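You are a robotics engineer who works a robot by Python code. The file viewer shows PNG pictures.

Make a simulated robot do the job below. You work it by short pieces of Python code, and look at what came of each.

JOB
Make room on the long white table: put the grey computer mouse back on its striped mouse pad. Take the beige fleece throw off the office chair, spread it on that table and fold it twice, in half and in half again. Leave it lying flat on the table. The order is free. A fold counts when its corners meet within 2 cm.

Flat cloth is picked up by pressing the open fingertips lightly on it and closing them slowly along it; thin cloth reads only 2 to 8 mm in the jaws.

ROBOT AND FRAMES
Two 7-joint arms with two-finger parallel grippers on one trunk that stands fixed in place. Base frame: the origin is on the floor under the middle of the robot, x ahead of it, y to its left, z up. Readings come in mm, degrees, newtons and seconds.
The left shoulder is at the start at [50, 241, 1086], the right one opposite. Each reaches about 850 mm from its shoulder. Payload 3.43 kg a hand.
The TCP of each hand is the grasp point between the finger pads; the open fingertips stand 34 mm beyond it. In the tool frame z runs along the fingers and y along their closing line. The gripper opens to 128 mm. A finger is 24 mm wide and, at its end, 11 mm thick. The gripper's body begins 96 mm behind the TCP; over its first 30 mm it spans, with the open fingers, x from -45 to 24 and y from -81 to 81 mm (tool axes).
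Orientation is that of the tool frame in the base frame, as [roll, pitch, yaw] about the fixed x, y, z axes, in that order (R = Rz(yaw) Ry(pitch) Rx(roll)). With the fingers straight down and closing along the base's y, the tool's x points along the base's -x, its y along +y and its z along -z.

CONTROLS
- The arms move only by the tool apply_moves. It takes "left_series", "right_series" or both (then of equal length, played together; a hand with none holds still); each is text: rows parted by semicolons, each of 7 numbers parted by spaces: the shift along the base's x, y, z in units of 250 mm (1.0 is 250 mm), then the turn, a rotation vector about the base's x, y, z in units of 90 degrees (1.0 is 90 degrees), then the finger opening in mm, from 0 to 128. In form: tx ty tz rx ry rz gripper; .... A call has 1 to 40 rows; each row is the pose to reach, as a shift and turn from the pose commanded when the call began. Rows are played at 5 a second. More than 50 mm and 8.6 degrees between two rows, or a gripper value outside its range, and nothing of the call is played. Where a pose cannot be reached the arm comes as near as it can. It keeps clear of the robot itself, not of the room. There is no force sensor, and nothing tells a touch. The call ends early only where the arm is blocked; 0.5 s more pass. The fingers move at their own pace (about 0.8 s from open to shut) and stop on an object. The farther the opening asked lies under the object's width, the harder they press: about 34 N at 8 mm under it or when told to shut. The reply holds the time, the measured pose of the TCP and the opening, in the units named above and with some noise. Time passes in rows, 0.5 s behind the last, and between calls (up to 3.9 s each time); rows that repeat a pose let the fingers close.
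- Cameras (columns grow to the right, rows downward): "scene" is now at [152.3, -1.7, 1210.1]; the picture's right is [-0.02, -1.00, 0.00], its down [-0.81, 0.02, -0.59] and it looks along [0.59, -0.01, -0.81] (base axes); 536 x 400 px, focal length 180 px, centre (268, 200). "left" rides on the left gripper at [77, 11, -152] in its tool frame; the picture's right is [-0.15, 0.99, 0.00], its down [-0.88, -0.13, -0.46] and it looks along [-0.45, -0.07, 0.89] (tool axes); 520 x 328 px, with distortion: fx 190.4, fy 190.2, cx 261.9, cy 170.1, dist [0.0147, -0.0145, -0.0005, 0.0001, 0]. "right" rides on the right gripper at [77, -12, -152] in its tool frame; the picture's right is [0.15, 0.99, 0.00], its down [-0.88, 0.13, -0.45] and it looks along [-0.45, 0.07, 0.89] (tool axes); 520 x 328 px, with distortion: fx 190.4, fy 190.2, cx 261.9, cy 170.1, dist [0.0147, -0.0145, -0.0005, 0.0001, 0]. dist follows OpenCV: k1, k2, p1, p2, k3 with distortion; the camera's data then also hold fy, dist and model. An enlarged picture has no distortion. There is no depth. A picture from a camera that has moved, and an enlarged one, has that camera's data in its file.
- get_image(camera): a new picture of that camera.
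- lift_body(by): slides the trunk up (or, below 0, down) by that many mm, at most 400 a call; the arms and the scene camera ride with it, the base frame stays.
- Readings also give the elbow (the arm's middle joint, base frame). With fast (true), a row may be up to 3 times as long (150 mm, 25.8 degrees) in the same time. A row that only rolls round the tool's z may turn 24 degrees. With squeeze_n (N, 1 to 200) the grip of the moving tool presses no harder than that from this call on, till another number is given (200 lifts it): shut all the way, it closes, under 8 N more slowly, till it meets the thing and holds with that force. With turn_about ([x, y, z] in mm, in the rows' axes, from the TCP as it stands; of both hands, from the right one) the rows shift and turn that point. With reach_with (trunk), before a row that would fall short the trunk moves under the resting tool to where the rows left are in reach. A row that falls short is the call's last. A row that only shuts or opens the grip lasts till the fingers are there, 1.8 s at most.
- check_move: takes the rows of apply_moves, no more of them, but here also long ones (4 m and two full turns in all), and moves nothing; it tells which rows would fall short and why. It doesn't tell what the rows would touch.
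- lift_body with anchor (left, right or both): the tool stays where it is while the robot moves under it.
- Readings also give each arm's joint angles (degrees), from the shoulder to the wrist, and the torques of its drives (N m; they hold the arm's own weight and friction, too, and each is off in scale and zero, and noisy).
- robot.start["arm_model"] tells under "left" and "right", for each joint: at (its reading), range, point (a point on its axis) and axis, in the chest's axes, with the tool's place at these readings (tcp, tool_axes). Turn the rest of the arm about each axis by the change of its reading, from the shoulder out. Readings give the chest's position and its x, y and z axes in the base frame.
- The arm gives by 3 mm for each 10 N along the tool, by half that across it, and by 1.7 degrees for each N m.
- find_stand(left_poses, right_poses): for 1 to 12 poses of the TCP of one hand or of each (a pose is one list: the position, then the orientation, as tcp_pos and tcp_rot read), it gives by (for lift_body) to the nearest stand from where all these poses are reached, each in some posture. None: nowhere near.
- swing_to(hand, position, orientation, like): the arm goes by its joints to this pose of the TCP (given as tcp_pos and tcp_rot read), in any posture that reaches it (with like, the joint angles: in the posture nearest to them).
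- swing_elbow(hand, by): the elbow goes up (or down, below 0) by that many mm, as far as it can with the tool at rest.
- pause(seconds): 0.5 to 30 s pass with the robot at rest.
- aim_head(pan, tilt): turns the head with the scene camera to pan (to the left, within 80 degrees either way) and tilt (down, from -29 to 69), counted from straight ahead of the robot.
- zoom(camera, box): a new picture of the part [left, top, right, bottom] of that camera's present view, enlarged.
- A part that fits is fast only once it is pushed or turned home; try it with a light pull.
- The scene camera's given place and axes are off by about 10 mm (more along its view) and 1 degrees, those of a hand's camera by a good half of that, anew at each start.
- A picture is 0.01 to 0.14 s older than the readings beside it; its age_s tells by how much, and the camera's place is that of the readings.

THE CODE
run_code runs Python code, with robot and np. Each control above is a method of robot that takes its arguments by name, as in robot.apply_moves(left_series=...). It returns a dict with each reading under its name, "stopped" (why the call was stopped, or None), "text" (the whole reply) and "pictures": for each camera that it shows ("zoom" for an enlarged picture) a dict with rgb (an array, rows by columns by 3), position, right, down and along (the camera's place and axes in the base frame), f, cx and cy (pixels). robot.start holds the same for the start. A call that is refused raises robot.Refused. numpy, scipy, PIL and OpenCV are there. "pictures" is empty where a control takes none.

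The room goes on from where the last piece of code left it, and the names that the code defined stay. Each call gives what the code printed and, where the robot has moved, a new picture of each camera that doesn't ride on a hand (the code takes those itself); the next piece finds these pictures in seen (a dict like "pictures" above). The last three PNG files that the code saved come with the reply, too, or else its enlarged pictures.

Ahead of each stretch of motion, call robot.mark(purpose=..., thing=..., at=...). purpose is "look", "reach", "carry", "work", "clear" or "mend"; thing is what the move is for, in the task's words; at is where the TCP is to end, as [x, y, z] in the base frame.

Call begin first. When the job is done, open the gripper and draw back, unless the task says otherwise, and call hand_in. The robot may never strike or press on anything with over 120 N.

Request:
begin()

```text
The code runs in /workdir/runs/start0.
time_s: 0.0
left_tcp_pos: [419.4, 136.6, 1267.5]
left_tcp_rot: [-180.0, 0.1, -179.8]
left_width: 127.9
left_joint angles: [154.6, 9.0, -129.6, 51.5, -27.6, 115.2, -146.4]
left_joint torques: [14.47, 0.67, 1.46, -2.99, 0.02, 0.03, 0.03]
left_elbow: [194.5, 273.9, 1360.2]
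right_tcp_pos: [360.9, -254.4, 1197.6]
right_tcp_rot: [180.0, 0.2, 179.9]
right_width: 127.8
right_joint angles: [-15.7, 142.4, 50.1, 88.2, 142.2, -107.5, 38.2]
right_joint torques: [8.21, 3.77, 3.79, -4.05, -0.04, 0.04, 0.0]
right_elbow: [130.8, -419.5, 1328.6]
trunk travel left (down, up): [-257.0, 144.0]
chest position: [-1.6, -0.6, 1085.9]
chest axes: [[1.0, 0.0004, 0.0], [-0.0004, 1.0, 0.0], [0.0, 0.0, 1.0]]
head pan, tilt: [-1.2, 53.7]
at 0 s; pictures: scene
```

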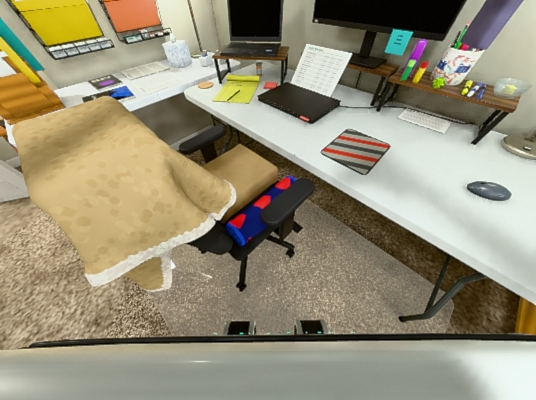

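```python
import pprint
s=robot.start
print({k:(v if k not in('pictures','arm_model') else '...') for k,v in s.items()})
pprint.pprint(s['arm_model'])
p=s['pictures']['scene']
print({k:v for k,v in p.items() if k!='rgb'})
from PIL import Image
Image.fromarray(p['rgb']).resize((1608,1200),Image.LANCZOS).save('a.png')
for c in('left','right'):
    r=robot.get_image(camera=c)
    q=r['pictures'][c]
    print({k:v for k,v in q.items() if k!='rgb'})
    Image.fromarray(q['rgb']).resize((1040,656),Image.LANCZOS).save(c+'.png')
```

```text
{'stopped': None, 'text': 'time_s: 0.0\nleft_tcp_pos: [419.4, 136.6, 1267.5]\nleft_tcp_rot: [-180.0, 0.1, -179.8]\nleft_width: 127.9\nleft_joint angles: [154.6, 9.0, -129.6, 51.5, -27.6, 115.2, -146.4]\nleft_joint torques: [14.47, 0.67, 1.46, -2.99, 0.02, 0.03, 0.03]\nleft_elbow: [194.5, 273.9, 1360.2]\nright_tcp_pos: [360.9, -254.4, 1197.6]\nright_tcp_rot: [180.0, 0.2, 179.9]\nright_width: 127.8\nright_joint angles: [-15.7, 142.4, 50.1, 88.2, 142.2, -107.5, 38.2]\nright_joint torques: [8.21, 3.77, 3.79, -4.05, -0.04, 0.04, 0.0]\nright_elbow: [130.8, -419.5, 1328.6]\ntrunk travel left (down, up): [-257.0, 144.0]\nchest position: [-1.6, -0.6, 1085.9]\nchest axes: [[1.0, 0.0004, 0.0], [-0.0004, 1.0, 0.0], [0.0, 0.0, 1.0]]\nhead pan, tilt: [-1.2, 53.7]', 'time_s': 0.0, 'left_tcp_pos': [419.4, 136.6, 1267.5], 'left_tcp_rot': [-180.0, 0.1, -179.8], 'left_width': 127.9, 'left_joint angles': [154.6, 9.0, -129.6, 51.5, -27.6, 115.2, -146.4], 'left_joint torques': [14.47, 0.67, 1.46, -2.99, 0.02, 0.03, 0.03], 'left_elbow': [194.5, 273.9, 1360.2], 'right_tcp_pos': [360.9, -254.4, 1197.6], 'right_tcp_rot': [180.0, 0.2, 179.9], 'right_width': 127.8, 'right_joint angles': [-15.7, 142.4, 50.1, 88.2, 142.2, -107.5, 38.2], 'right_joint torques': [8.21, 3.77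, 3.79, -4.05, -0.04, 0.04, 0.0], 'right_elbow': [130.8, -419.5, 1328.6], 'trunk travel left (down, up)': [-257.0, 144.0], 'chest position': [-1.6, -0.6, 1085.9], 'chest axes': [[1.0, 0.0004, 0.0], [-0.0004, 1.0, 0.0], [0.0, 0.0, 1.0]], 'head pan, tilt': [-1.2, 53.7], 'pictures': '...', 'arm_model': '...'}
{'left': {'at': [154.63, 8.96, -129.61, 51.5, -27.61, 115.16, -146.4],
          'axis': [[0.0, -1.0, 0.0],
                   [-0.9035, 0.0, 0.4285],
                   [-0.4233, -0.1558, -0.8925],
                   [0.6536, 0.6298, -0.4199],
                   [-0.7545, 0.4986, -0.4267],
                   [0.5516, 0.8341, -0.0008],
                   [-0.001, 0.0016, 1.0]],
          'point': [[50.0, 176.8, 0.0],
                    [50.0, 241.2, 0.0],
                    [89.4, 255.6, 83.0],
                    [193.8, 274.2, 273.4],
                    [265.0, 238.3, 330.4],
                    [418.9, 136.6, 417.4],
                    [419.0, 136.5, 362.4]],
          'range': [[-66.0, 170.0],
                    [-23.0, 147.0],
                    [-147.0, 147.0],
                    [2.0, 144.0],
                    [-164.0, 164.0],
                    [-115.0, 115.0],
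                    [-172.0, 172.0]],
          'slides': [False, False, False, False, False, False, False],
          'tcp': [419.2, 136.2, 181.4],
          'tool_axes': [[-1.0, -0.0022, -0.001],
                        [-0.0022, 1.0, -0.0016],
                        [0.001, -0.0016, -1.0]]},
 'right': {'at': [-15.65, 142.4, 50.1, 88.24, 142.23, -107.46, 38.2],
           'axis': [[0.0, -1.0, 0.0],
                    [-0.9629, 0.0, 0.2698],
                    [0.2138, -0.6101, 0.7629],
                    [-0.6331, 0.5082, 0.5838],
                    [0.7502, 0.5888, 0.301],
                    [0.6173, -0.7867, 0.0003],
                    [0.0009, 0.0003, -1.0]],
           'point': [[50.0, -176.7, 0.0],
                     [50.0, -241.1, 0.0],
                     [69.9, -297.9, 71.0],
                     [131.2, -418.1, 242.1],
                     [207.0, -374.2, 286.0],
                     [360.0, -254.1, 347.4],
                     [360.1, -254.0, 292.4]],
           'range': [[-66.0, 170.0],
                     [-23.0, 147.0],
                     [-147.0, 147.0],
                     [2.0, 144.0],
                     [-164.0, 164.0],
                     [-115.0, 115.0],
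                     [-172.0, 172.0]],
           'slides': [False, False, False, False, False, False, False],
           'tcp': [360.2, -254.0, 111.4],
           'tool_axes': [[-1.0, 0.0014, -0.0009],
                         [0.0014, 1.0, 0.0003],
                         [0.0009, 0.0003, -1.0]]}}
{'position': array([ 152.3,   -1.7, 1210.1]), 'right': array([-0.0207, -0.9998,  0.    ]), 'down': array([-0.8056,  0.0167, -0.5922]), 'along': array([ 0.5921, -0.0123, -0.8058]), 'f': 179.6, 'cx': 268.0, 'cy': 200.0, 'age_s': 0.042}
{'position': array([ 340.7,  147.3, 1419.7]), 'right': array([ 0.1444,  0.9895, -0.0016]), 'down': array([ 0.8801, -0.1278,  0.4573]), 'along': array([ 0.4522, -0.0674, -0.8894]), 'f': 190.4, 'cx': 261.9, 'cy': 170.1, 'fy': 190.2, 'dist': array([ 0.0147, -0.0145, -0.0005,  0.0001,  0.    ]), 'model': 'radial', 'age_s': 0.033}
{'position': array([ 281.6, -266.1, 1350. ]), 'right': array([-1.454e-01,  9.894e-01, -2.000e-04]), 'down': array([0.8805, 0.1295, 0.4561]), 'along': array([ 0.4513,  0.0661, -0.8899]), 'f': 190.4, 'cx': 261.9, 'cy': 170.1, 'fy': 190.2, 'dist': array([ 0.0147, -0.0145, -0.0005,  0.0001,  0.    ]), 'model': 'radial', 'age_s': 0.017}
at 0 s; pictures: a.png, left.png, right.png
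```

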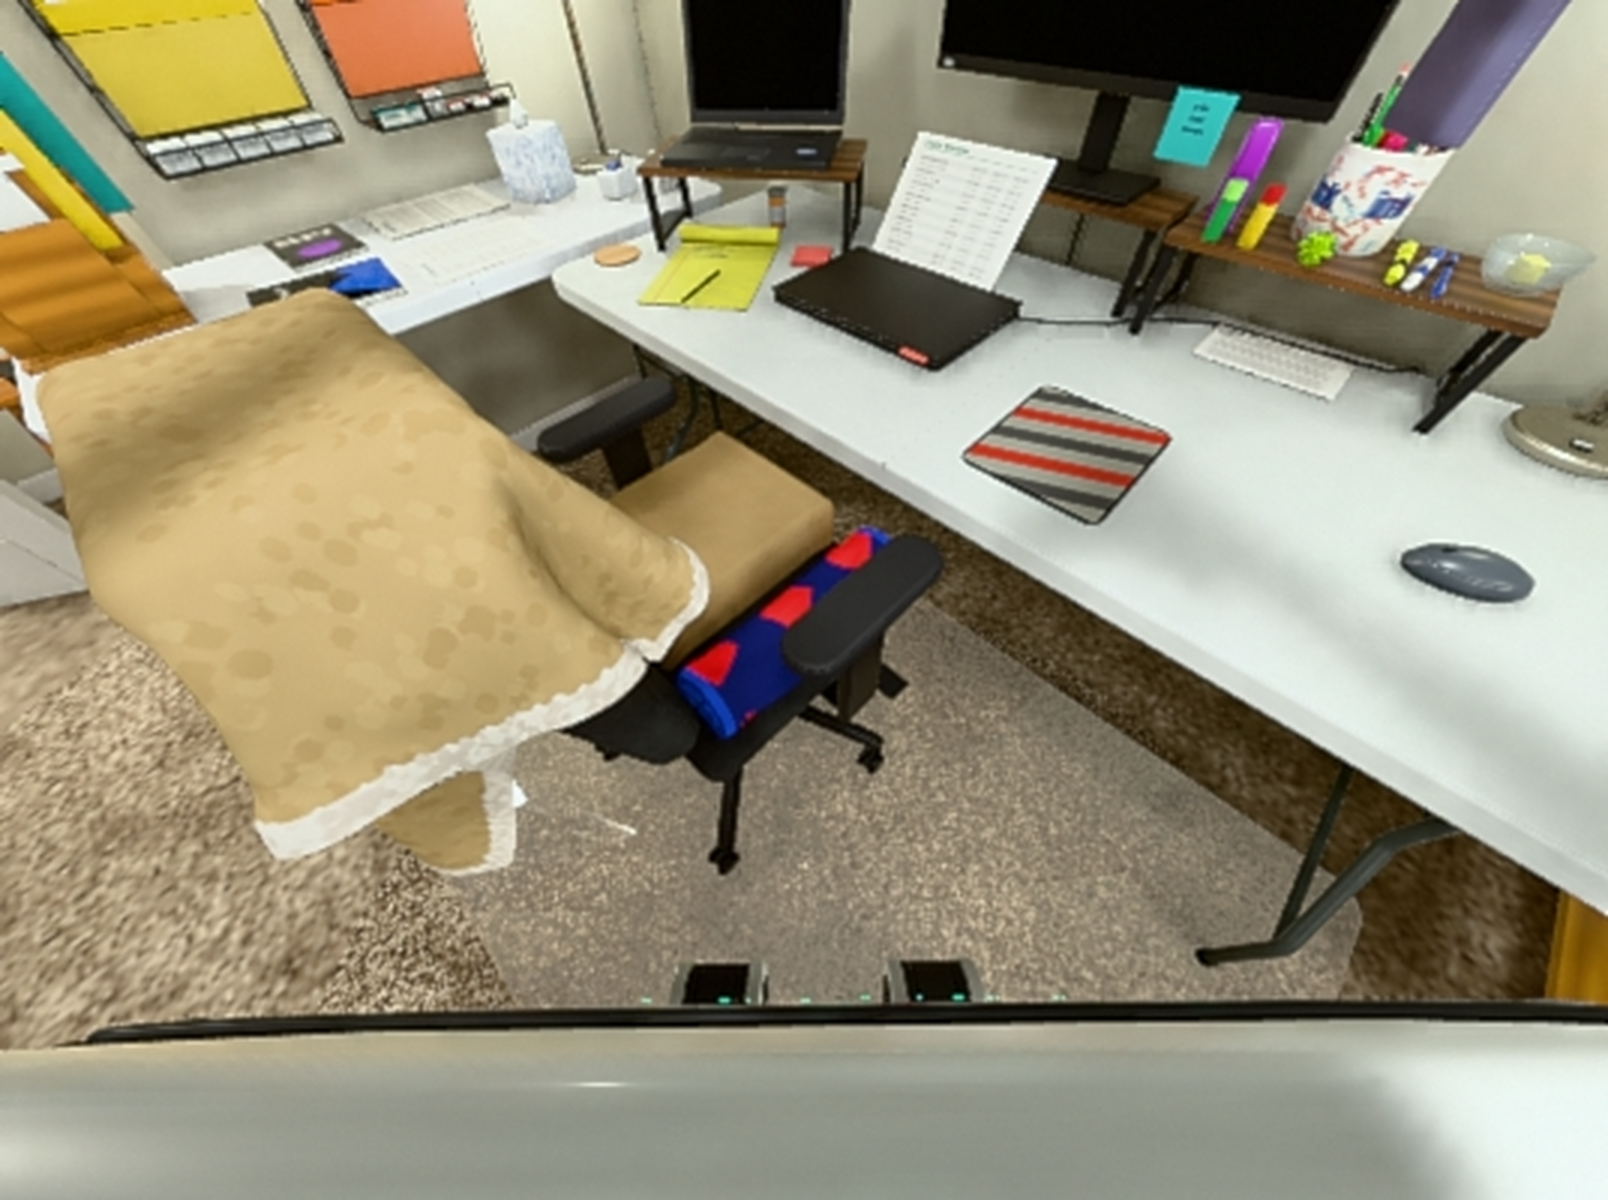

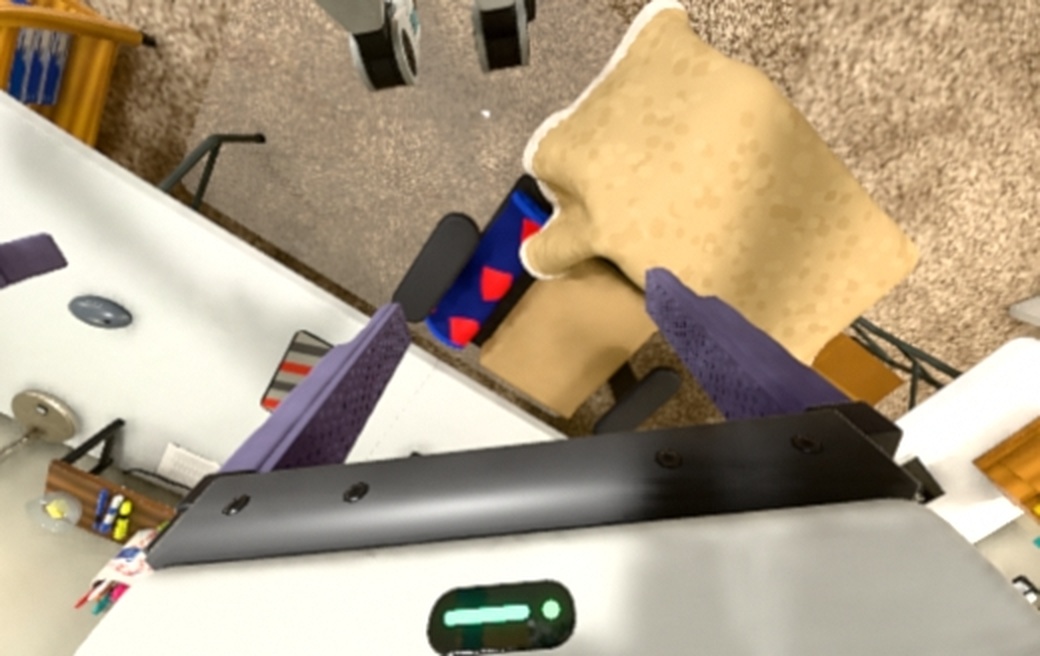

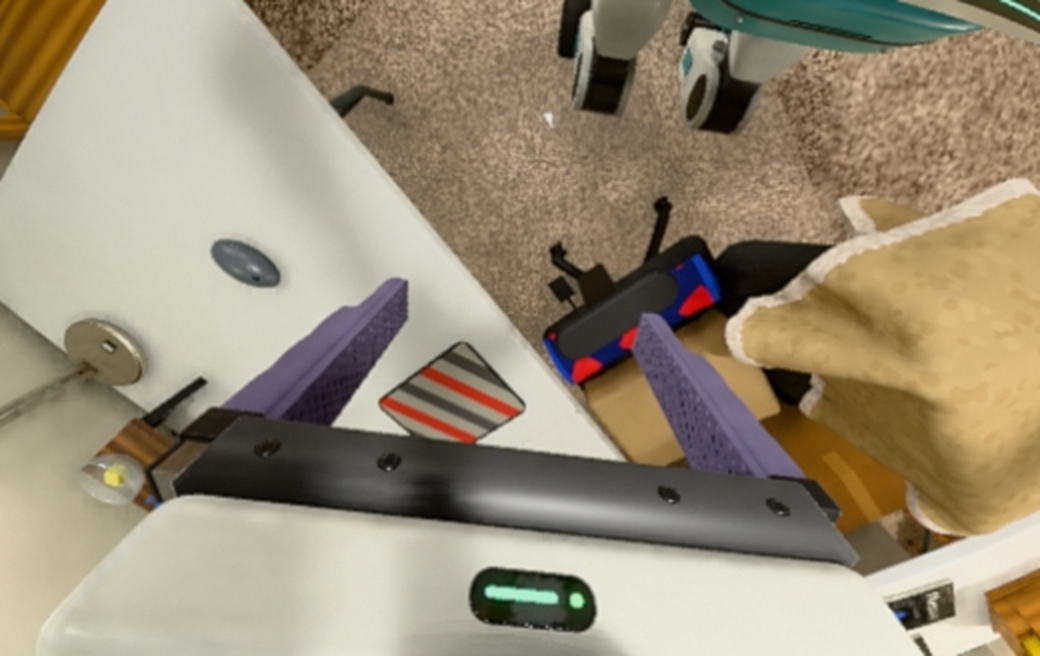

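```python
import cv2, pickle
from PIL import Image, ImageDraw
from scipy.spatial.transform import Rotation as Rot
np.set_printoptions(precision=1,suppress=True,linewidth=160)
def ray(p,u,v):
    if 'dist' in p and p.get('dist') is not None and np.any(p['dist']):
        K=np.array([[p['f'],0,p['cx']],[0,p.get('fy',p['f']),p['cy']],[0,0,1.]])
        x,y=cv2.undistortPoints(np.array([[[u,v]]],float),K,np.array(p['dist'],float))[0,0]
    else:
        x=(u-p['cx'])/p['f']; y=(v-p['cy'])/p.get('fy',p['f'])
    d=np.array(p['along'])+x*np.array(p['right'])+y*np.array(p['down'])
    return np.array(p['position'],float),d/np.linalg.norm(d)
def onz(p,u,v,z):
    o,d=ray(p,u,v); return o+d*(z-o[2])/d[2]
def proj(p,P):
    P=np.asarray(P,float); d=P-np.array(p['position'])
    z=d@np.array(p['along']); x=d@np.array(p['right'])/z; y=d@np.array(p['down'])/z
    if 'dist' in p and p.get('dist') is not None:
        k1,k2,p1,p2,k3=p['dist']; r2=x*x+y*y; g=1+k1*r2+k2*r2*r2+k3*r2**3
        x,y=x*g+2*p1*x*y+p2*(r2+2*x*x),y*g+p1*(r2+2*y*y)+2*p2*x*y
    return np.stack([p['cx']+p['f']*x,p['cy']+p.get('fy',p['f'])*y],-1)
def tri(*obs):
    A=np.zeros((3,3));b=np.zeros(3);R=[]
    for p,u,v in obs:
        o,d=ray(p,u,v);M=np.eye(3)-np.outer(d,d);A+=M;b+=M@o;R.append((o,M))
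    X=np.linalg.solve(A,b)
    return X,[round(float(np.linalg.norm(M@(X-o))),1) for o,M in R]
def zoom(c,box):
    r=robot.zoom(camera=c,box=list(box)); return r['pictures']['zoom']
def img(c): return robot.get_image(camera=c)['pictures'][c]
def save(p,name,k=1,grid=0):
    im=Image.fromarray(p['rgb'])
    if k!=1: im=im.resize((int(im.width*k),int(im.height*k)),Image.LANCZOS)
    if grid:
        d=ImageDraw.Draw(im)
        for x in range(0,p['rgb'].shape[1],grid):
            d.line([(x*k,0),(x*k,8)],fill=(255,0,0)); d.text((x*k+2,8),str(x),fill=(255,0,0))
        for y in range(0,p['rgb'].shape[0],grid):
            d.line([(0,y*k),(8,y*k)],fill=(255,0,0)); d.text((10,y*k),str(y),fill=(255,0,0))
    im.save(name)
S0=robot.start['pictures']['scene']; L0=img('left'); R0=img('right')
z=zoom('scene',[300,100,536,276]); print(z['rgb'].shape,{k:v for k,v in z.items() if k!='rgb'}); Z1=z; save(z,'a.png')
z=zoom('right',[80,90,290,240]); print(z['rgb'].shape,{k:v for k,v in z.items() if k!='rgb'}); Z2=z; save(z,'b.png')
z=zoom('left',[0,100,210,250]); print(z['rgb'].shape,{k:v for k,v in z.items() if k!='rgb'}); Z3=z; save(z,'c.png')
```

```text
(400, 536, 3) {'position': array([ 152.3,   -1.7, 1210.1]), 'right': array([-0., -1.,  0.]), 'down': array([-0.8,  0. , -0.6]), 'along': array([ 0.6, -0. , -0.8]), 'f': 408.0, 'cx': -72.7, 'cy': 227.3, 'age_s': 0.042}
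(327, 520, 3) {'position': array([ 281.6, -266.1, 1350. ]), 'right': array([-0.1,  1. , -0. ]), 'down': array([0.9, 0.1, 0.5]), 'along': array([ 0.5,  0.1, -0.9]), 'f': 414.7, 'cx': 427.7, 'cy': 174.5, 'age_s': 0.017}
(327, 520, 3) {'position': array([ 340.7,  147.3, 1419.7]), 'right': array([ 0.1,  1. , -0. ]), 'down': array([ 0.9, -0.1,  0.5]), 'along': array([ 0.5, -0.1, -0.9]), 'f': 398.7, 'cx': 600.1, 'cy': 152.0, 'age_s': 0.033}
at 0 s; pictures: a.png, b.png, c.png
```

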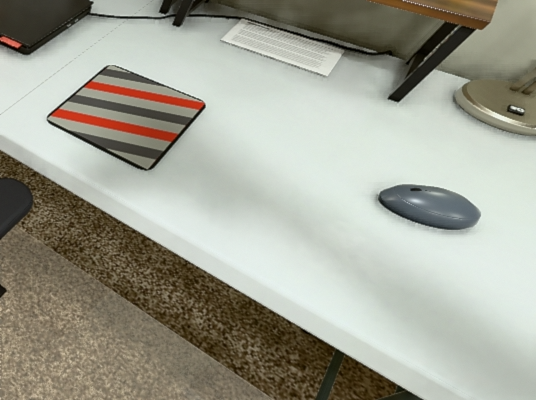

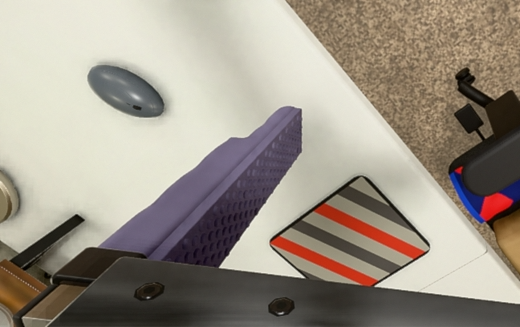

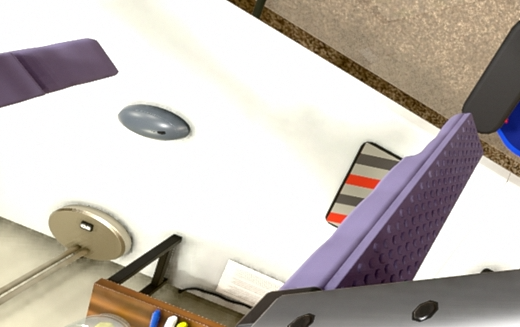

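```python
print('pad near-right corner',tri((Z1,148,170),(Z2,361,176),(Z3,367,142)))
print('pad far right',tri((Z1,206,103),(Z2,269,242),(Z3,325,221)))
print('pad near left',tri((Z1,46,118),(Z2,431,248)))
print('mouse wheel',tri((Z1,416,189),(Z2,137,107),(Z3,161,132)))
print('mouse c',tri((Z1,430,206),(Z2,126,90),(Z3,154,122)))
print('shelf foot',tri((Z1,394,100),(Z2,80,217),(Z3,178,237)))
print('lamp sw',tri((Z1,516,110),(Z3,86,226)))
```

```text
pad near-right corner (array([ 591.9, -333.3,  760.4]), [15.9, 8.5, 8.7])
pad far right (array([ 740.7, -480.5,  769.6]), [16.5, 7.9, 9.0])
pad near left (array([ 698.5, -203.6,  779.7]), [9.8, 9.8])
mouse wheel (array([ 504.6, -634.8,  808.5]), [15.1, 8.5, 7.5])
mouse c (array([ 489.6, -657.5,  791.2]), [16.1, 8.2, 8.5])
shelf foot (array([ 724.5, -779.7,  783.4]), [19.2, 9.1, 10.7])
lamp sw (array([ 679.8, -955.7,  784. ]), [11.5, 11.5])
at 0 s; pictures: none, as the robot has not moved
```

```python
robot.mark(purpose="look",thing="long white table",at=[360.9,-254.4,1197.6])
r=robot.aim_head(pan=-55,tilt=45)
print(r['text'])
S1=img('scene'); save(S1,'a.png',3,50)
print({k:v for k,v in S1.items() if k!='rgb'})
```

```text
time_s: 1.6
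left_tcp_pos: [419.5, 136.4, 1267.5]
left_tcp_rot: [-180.0, 0.1, -179.8]
left_width: 127.9
left_joint angles: [154.6, 9.0, -129.6, 51.5, -27.6, 115.2, -146.4]
left_joint torques: [14.23, 0.87, 1.67, -2.92, 0.03, 0.02, 0.03]
left_elbow: [194.5, 273.9, 1360.2]
right_tcp_pos: [360.8, -254.5, 1197.6]
right_tcp_rot: [180.0, 0.2, 179.9]
right_width: 127.8
right_joint angles: [-15.7, 142.4, 50.1, 88.2, 142.2, -107.5, 38.2]
right_joint torques: [8.22, 3.64, 3.85, -4.04, -0.05, 0.01, -0.01]
right_elbow: [130.8, -419.5, 1328.6]
trunk travel left (down, up): [-257.0, 144.0]
chest position: [-1.6, -0.6, 1085.9]
chest axes: [[1.0, 0.0, 0.0], [0.0, 1.0, 0.0], [0.0, 0.0, 1.0]]
head pan, tilt: [-54.9, 45.0]
{'position': array([ 122.9,  -75.3, 1223.4]), 'right': array([-0.8, -0.6,  0. ]), 'down': array([-0.4,  0.6, -0.7]), 'along': array([ 0.4, -0.6, -0.7]), 'f': 179.6, 'cx': 268.0, 'cy': 200.0, 'age_s': 0.036}
at 2 s; pictures: scene, a.png
```

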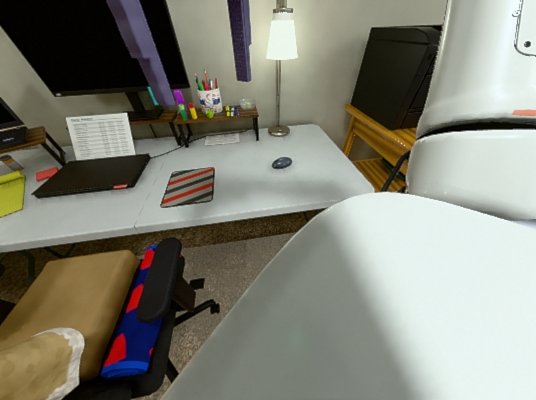

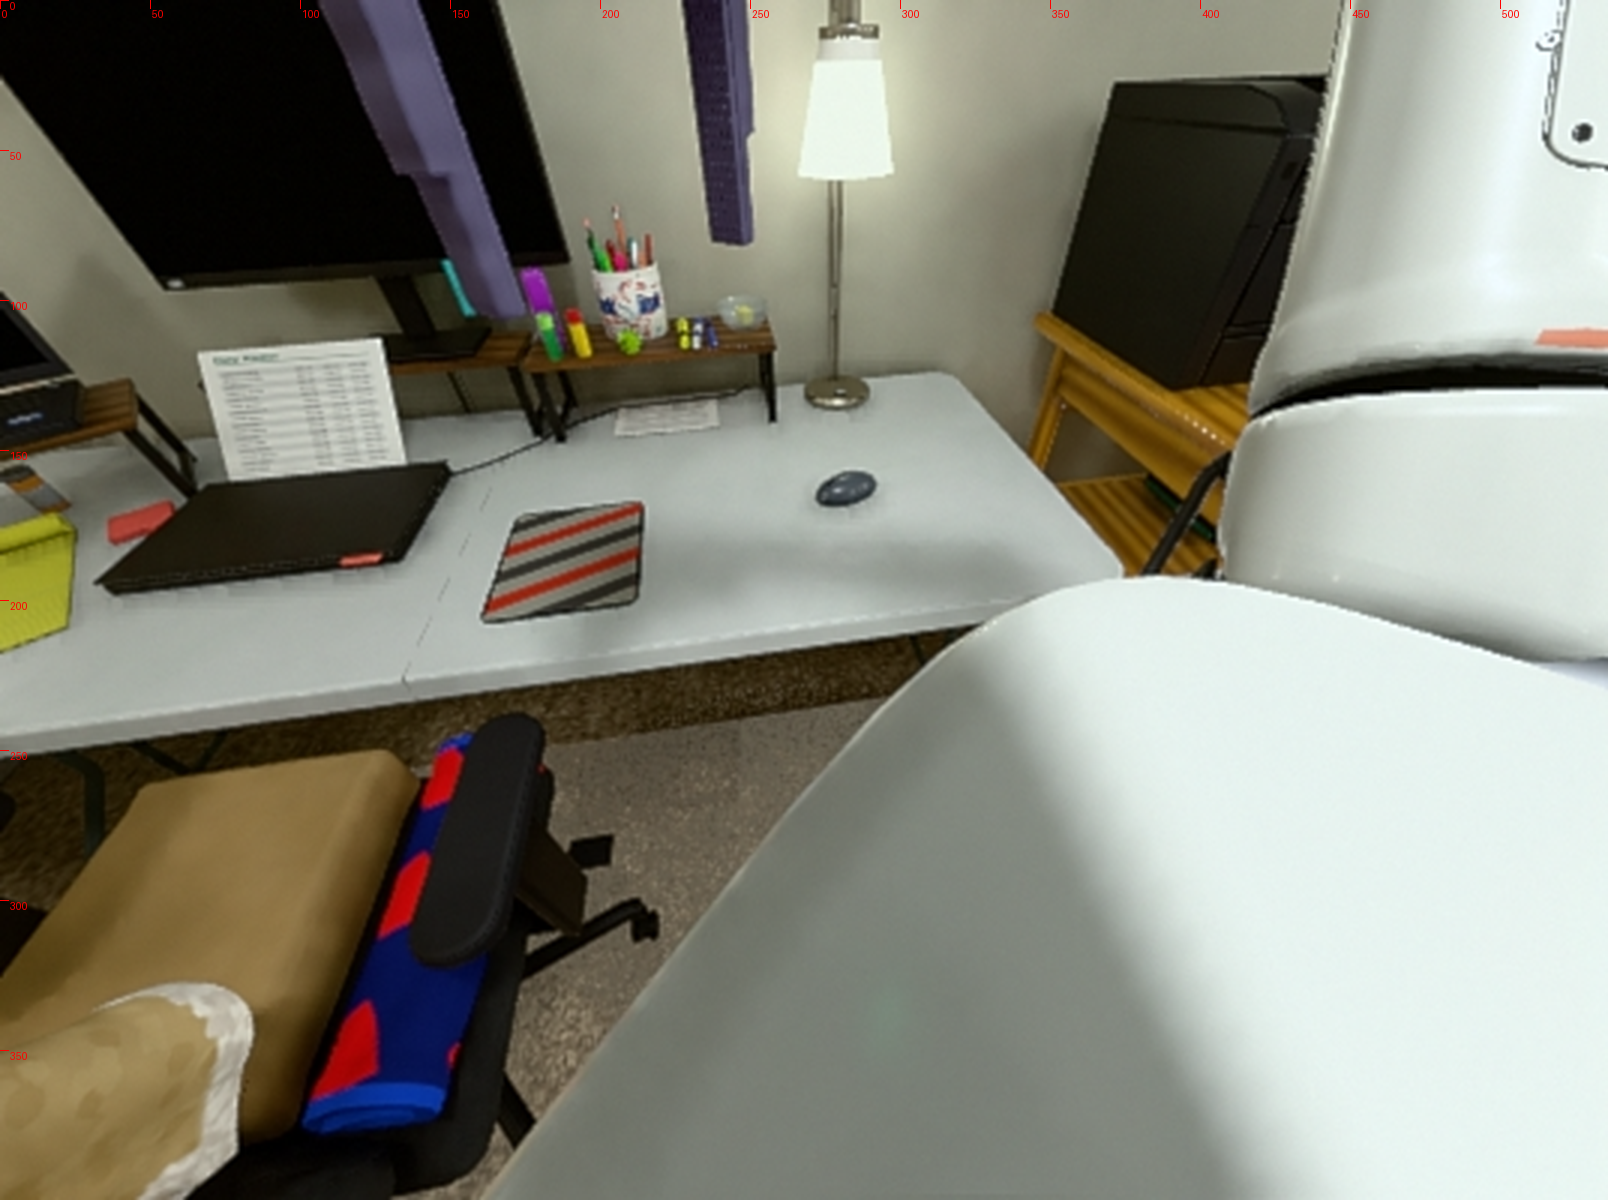

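```python
Z4=zoom('scene',[130,100,390,260]); save(Z4,'a.png',2,50)
robot.mark(purpose="look",thing="beige fleece throw",at=[419.5,136.4,1267.5])
r=robot.aim_head(pan=42,tilt=35)
S2=img('scene'); save(S2,'b.png',3,50)
def topdown(p,z,xr=(-100,1300),yr=(-1300,300),s=1.5):
    # image: up = +x, left=+y
    xs=np.arange(xr[1],xr[0],-s); ys=np.arange(yr[1],yr[0],-s)
    X,Y=np.meshgrid(xs,ys,indexing='ij'); P=np.stack([X,Y,np.full_like(X,z)],-1)
    uv=proj(p,P).astype(np.float32)
    bad=((P-np.array(p['position']))@np.array(p['along']))<=50
    uv[bad]=-10
    out=cv2.remap(p['rgb'],uv[...,0],uv[...,1],cv2.INTER_CUBIC)
    im=Image.fromarray(out); d=ImageDraw.Draw(im)
    for x in range(int(np.ceil(xr[0]/100))*100,xr[1],100):
        v=(xr[1]-x)/s; d.line([(0,v),(im.width,v)],fill=(0,160,255),width=1); d.text((2,v),str(x),fill=(255,0,0))
    for y in range(int(np.ceil(yr[0]/100))*100,yr[1],100):
        u=(yr[1]-y)/s; d.line([(u,0),(u,im.height)],fill=(0,160,255),width=1); d.text((u,2),str(y),fill=(255,0,0))
    return im
topdown(S1,760).save('c.png')
```

```text
at 4 s; pictures: scene, a.png, b.png, c.png
```

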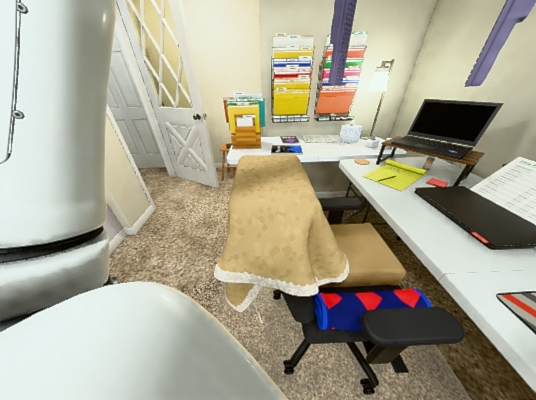

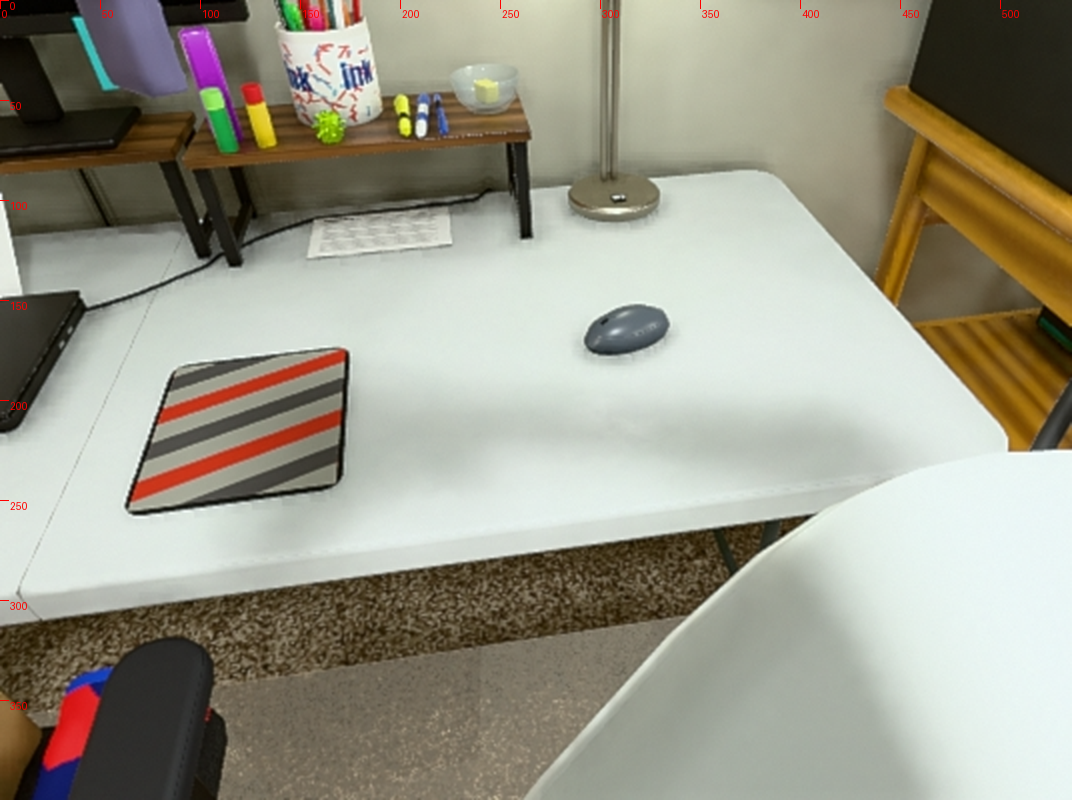

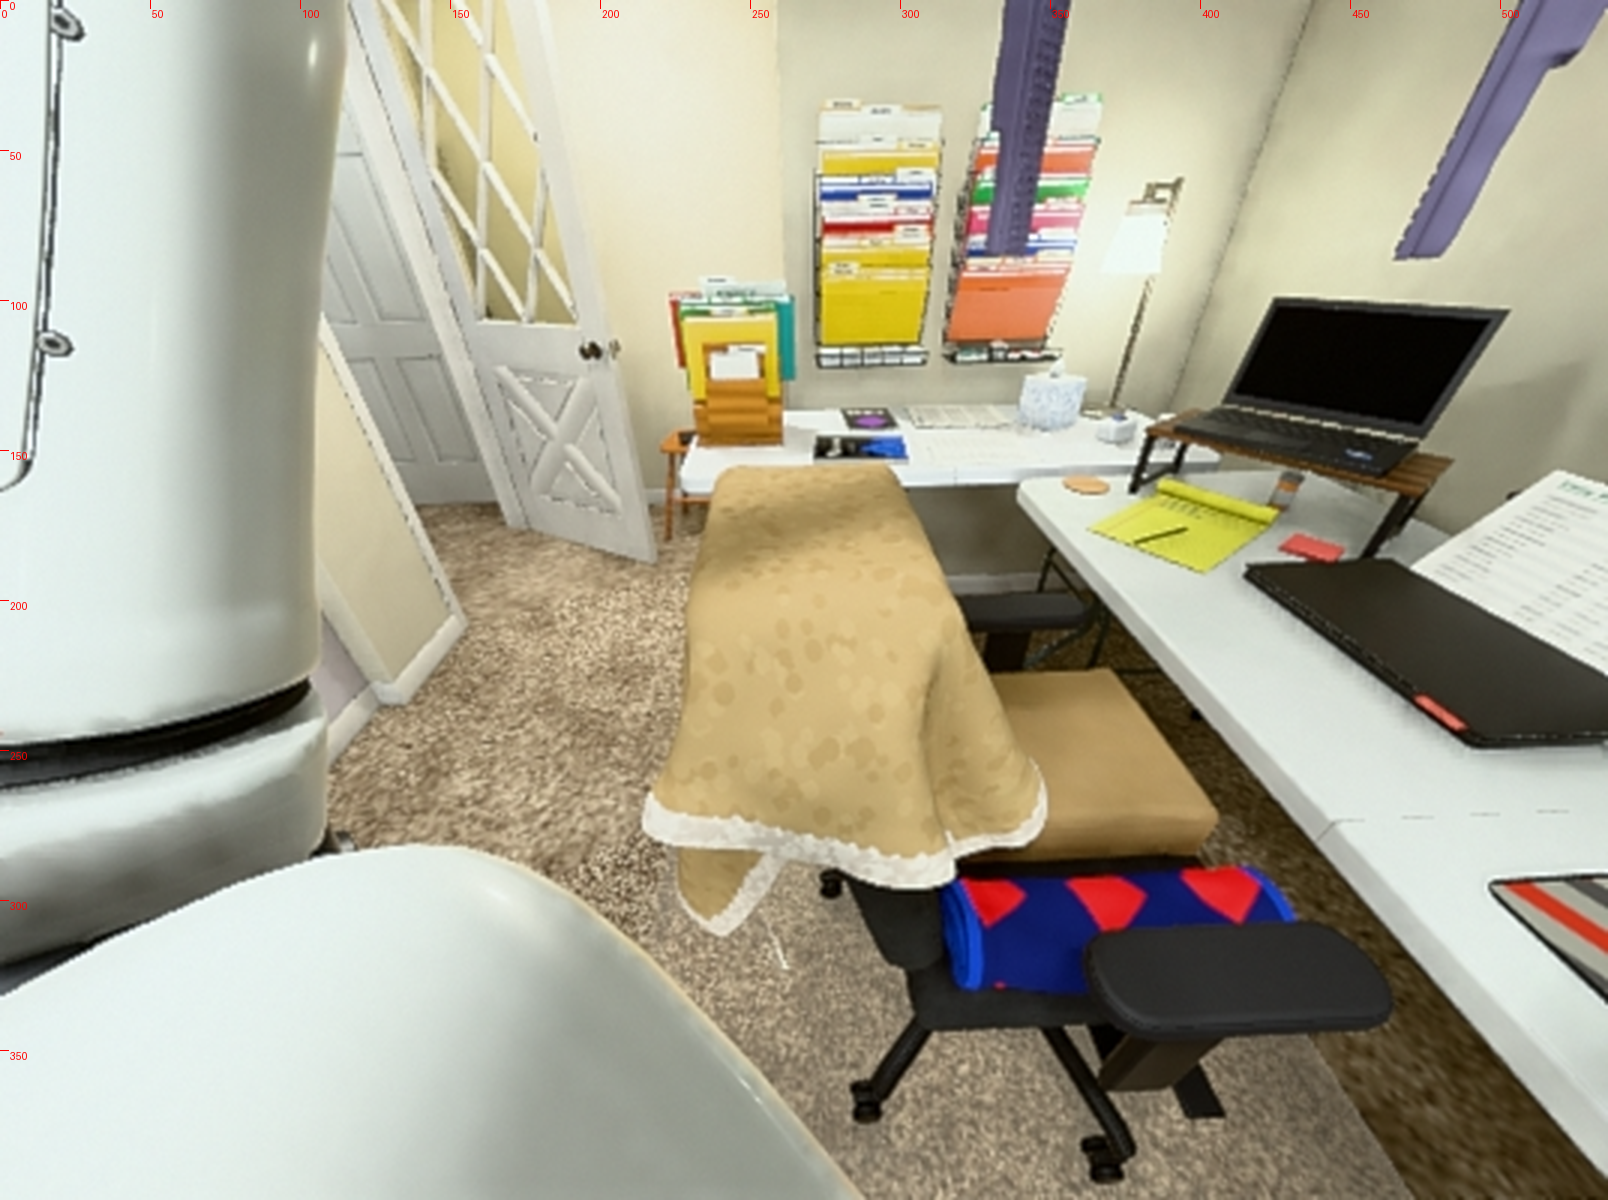

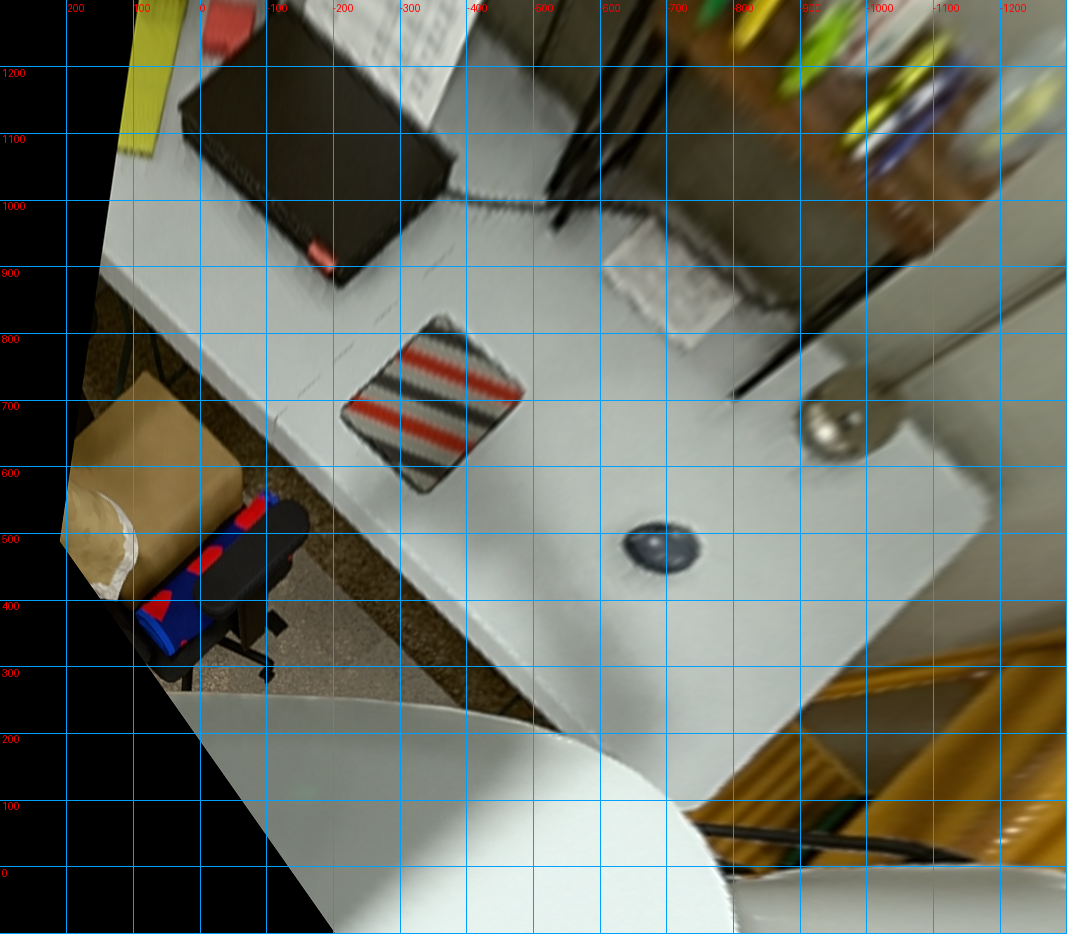

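```python
Z5=zoom('scene',[180,140,410,320]); save(Z5,'a.png',2,50)
Z6=zoom('left',[220,0,500,200]); save(Z6,'b.png',2,50)
Z7=zoom('right',[300,70,520,290]); save(Z7,'c.png',2,50)
```

```text
at 4 s; pictures: a.png, b.png, c.png
```

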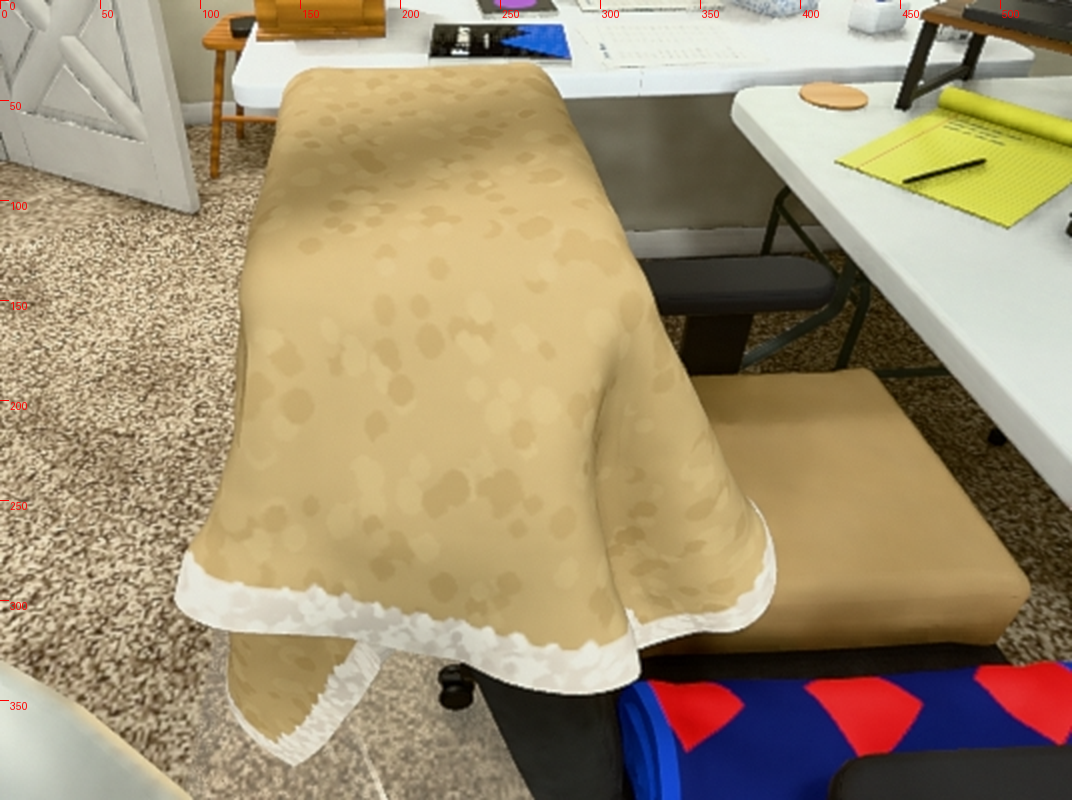

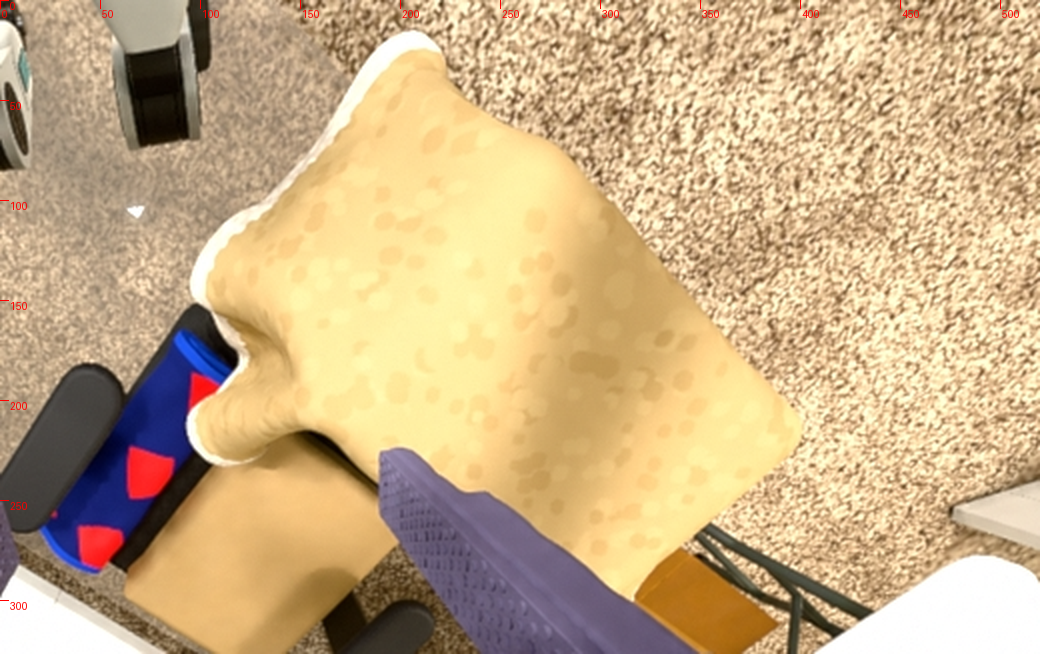

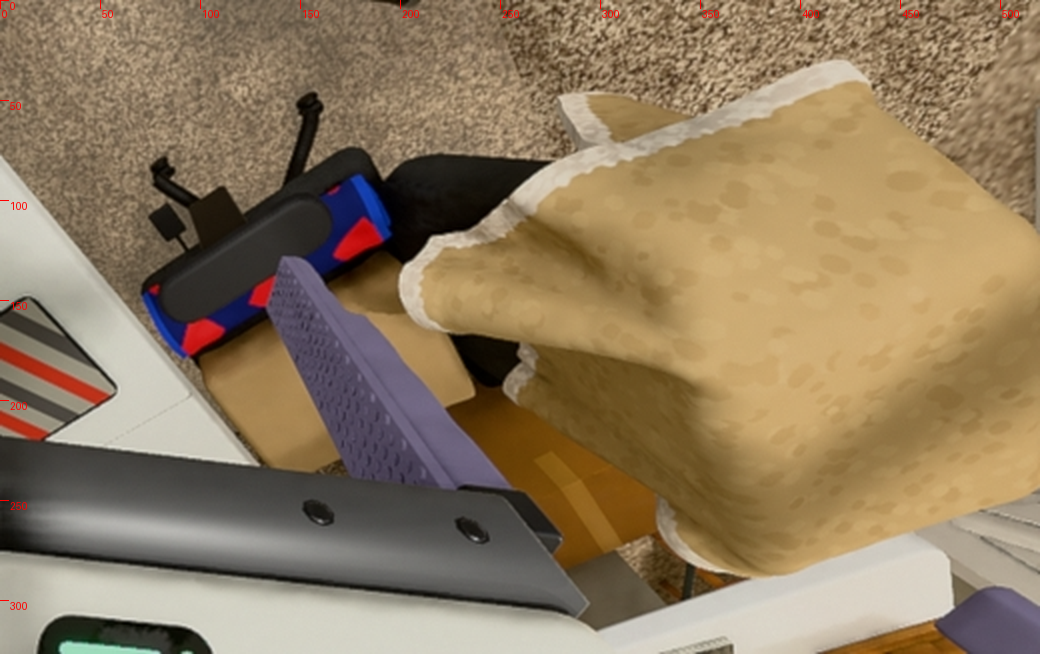

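```python
import time
def hires(c,k=3,box=None):
    base=img(c); H,W=base['rgb'].shape[:2]
    if box is None: box=[0,0,W,H]
    tw,th=W/k,H/k
    nx=int(np.ceil((box[2]-box[0])/(tw*0.94)));ny=int(np.ceil((box[3]-box[1])/(th*0.94)))
    f=base['f']*k
    ow,oh=int((box[2]-box[0])*k),int((box[3]-box[1])*k)
    cx=(base['cx']-box[0])*k; cy=(base['cy']-box[1])*k
    out=np.zeros((oh,ow,3),np.float32);wt=np.zeros((oh,ow),np.float32)
    U,V=np.meshgrid(np.arange(ow,dtype=np.float32),np.arange(oh,dtype=np.float32))
    xs=np.linspace(box[0],max(box[0],box[2]-tw),nx); ys=np.linspace(box[1],max(box[1],box[3]-th),ny)
    for x in xs:
        for y in ys:
            x=min(x,W-tw);y=min(y,H-th)
            z=zoom(c,[int(x),int(y),min(W,int(x+tw+1)),min(H,int(y+th+1))])
            mu=((U+.5-cx)/f*z['f']+z['cx']-.5).astype(np.float32); mv=((V+.5-cy)/f*z['f']+z['cy']-.5).astype(np.float32)
            h,w=z['rgb'].shape[:2]
            m=np.clip(np.minimum(np.minimum(mu+1,w-mu),np.minimum(mv+1,h-mv)),0,20)
            out+=cv2.remap(z['rgb'],mu,mv,cv2.INTER_CUBIC,borderMode=cv2.BORDER_REPLICATE)*m[...,None]; wt+=m
    out=(out/np.maximum(wt,1e-6)[...,None]).clip(0,255).astype(np.uint8)
    return dict(rgb=out,position=np.array(z['position']),right=np.array(z['right']),down=np.array(z['down']),along=np.array(z['along']),f=f,cx=cx-.5,cy=cy-.5,cam=c)
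t=time.time()
HS2=hires('scene');HL0=hires('left');HR0=hires('right');print(time.time()-t)
save(HS2,'a.png',1,100);save(HL0,'b.png',1,100);save(HR0,'c.png',1,100)
np.set_printoptions(precision=3)
print(HS2['right'],HS2['down'],HS2['along'])
```

```text
45.09802460670471
[ 0.669 -0.743  0.   ] [-0.426 -0.383 -0.82 ] [ 0.609  0.548 -0.573]
at 4 s; pictures: a.png, b.png, c.png
```

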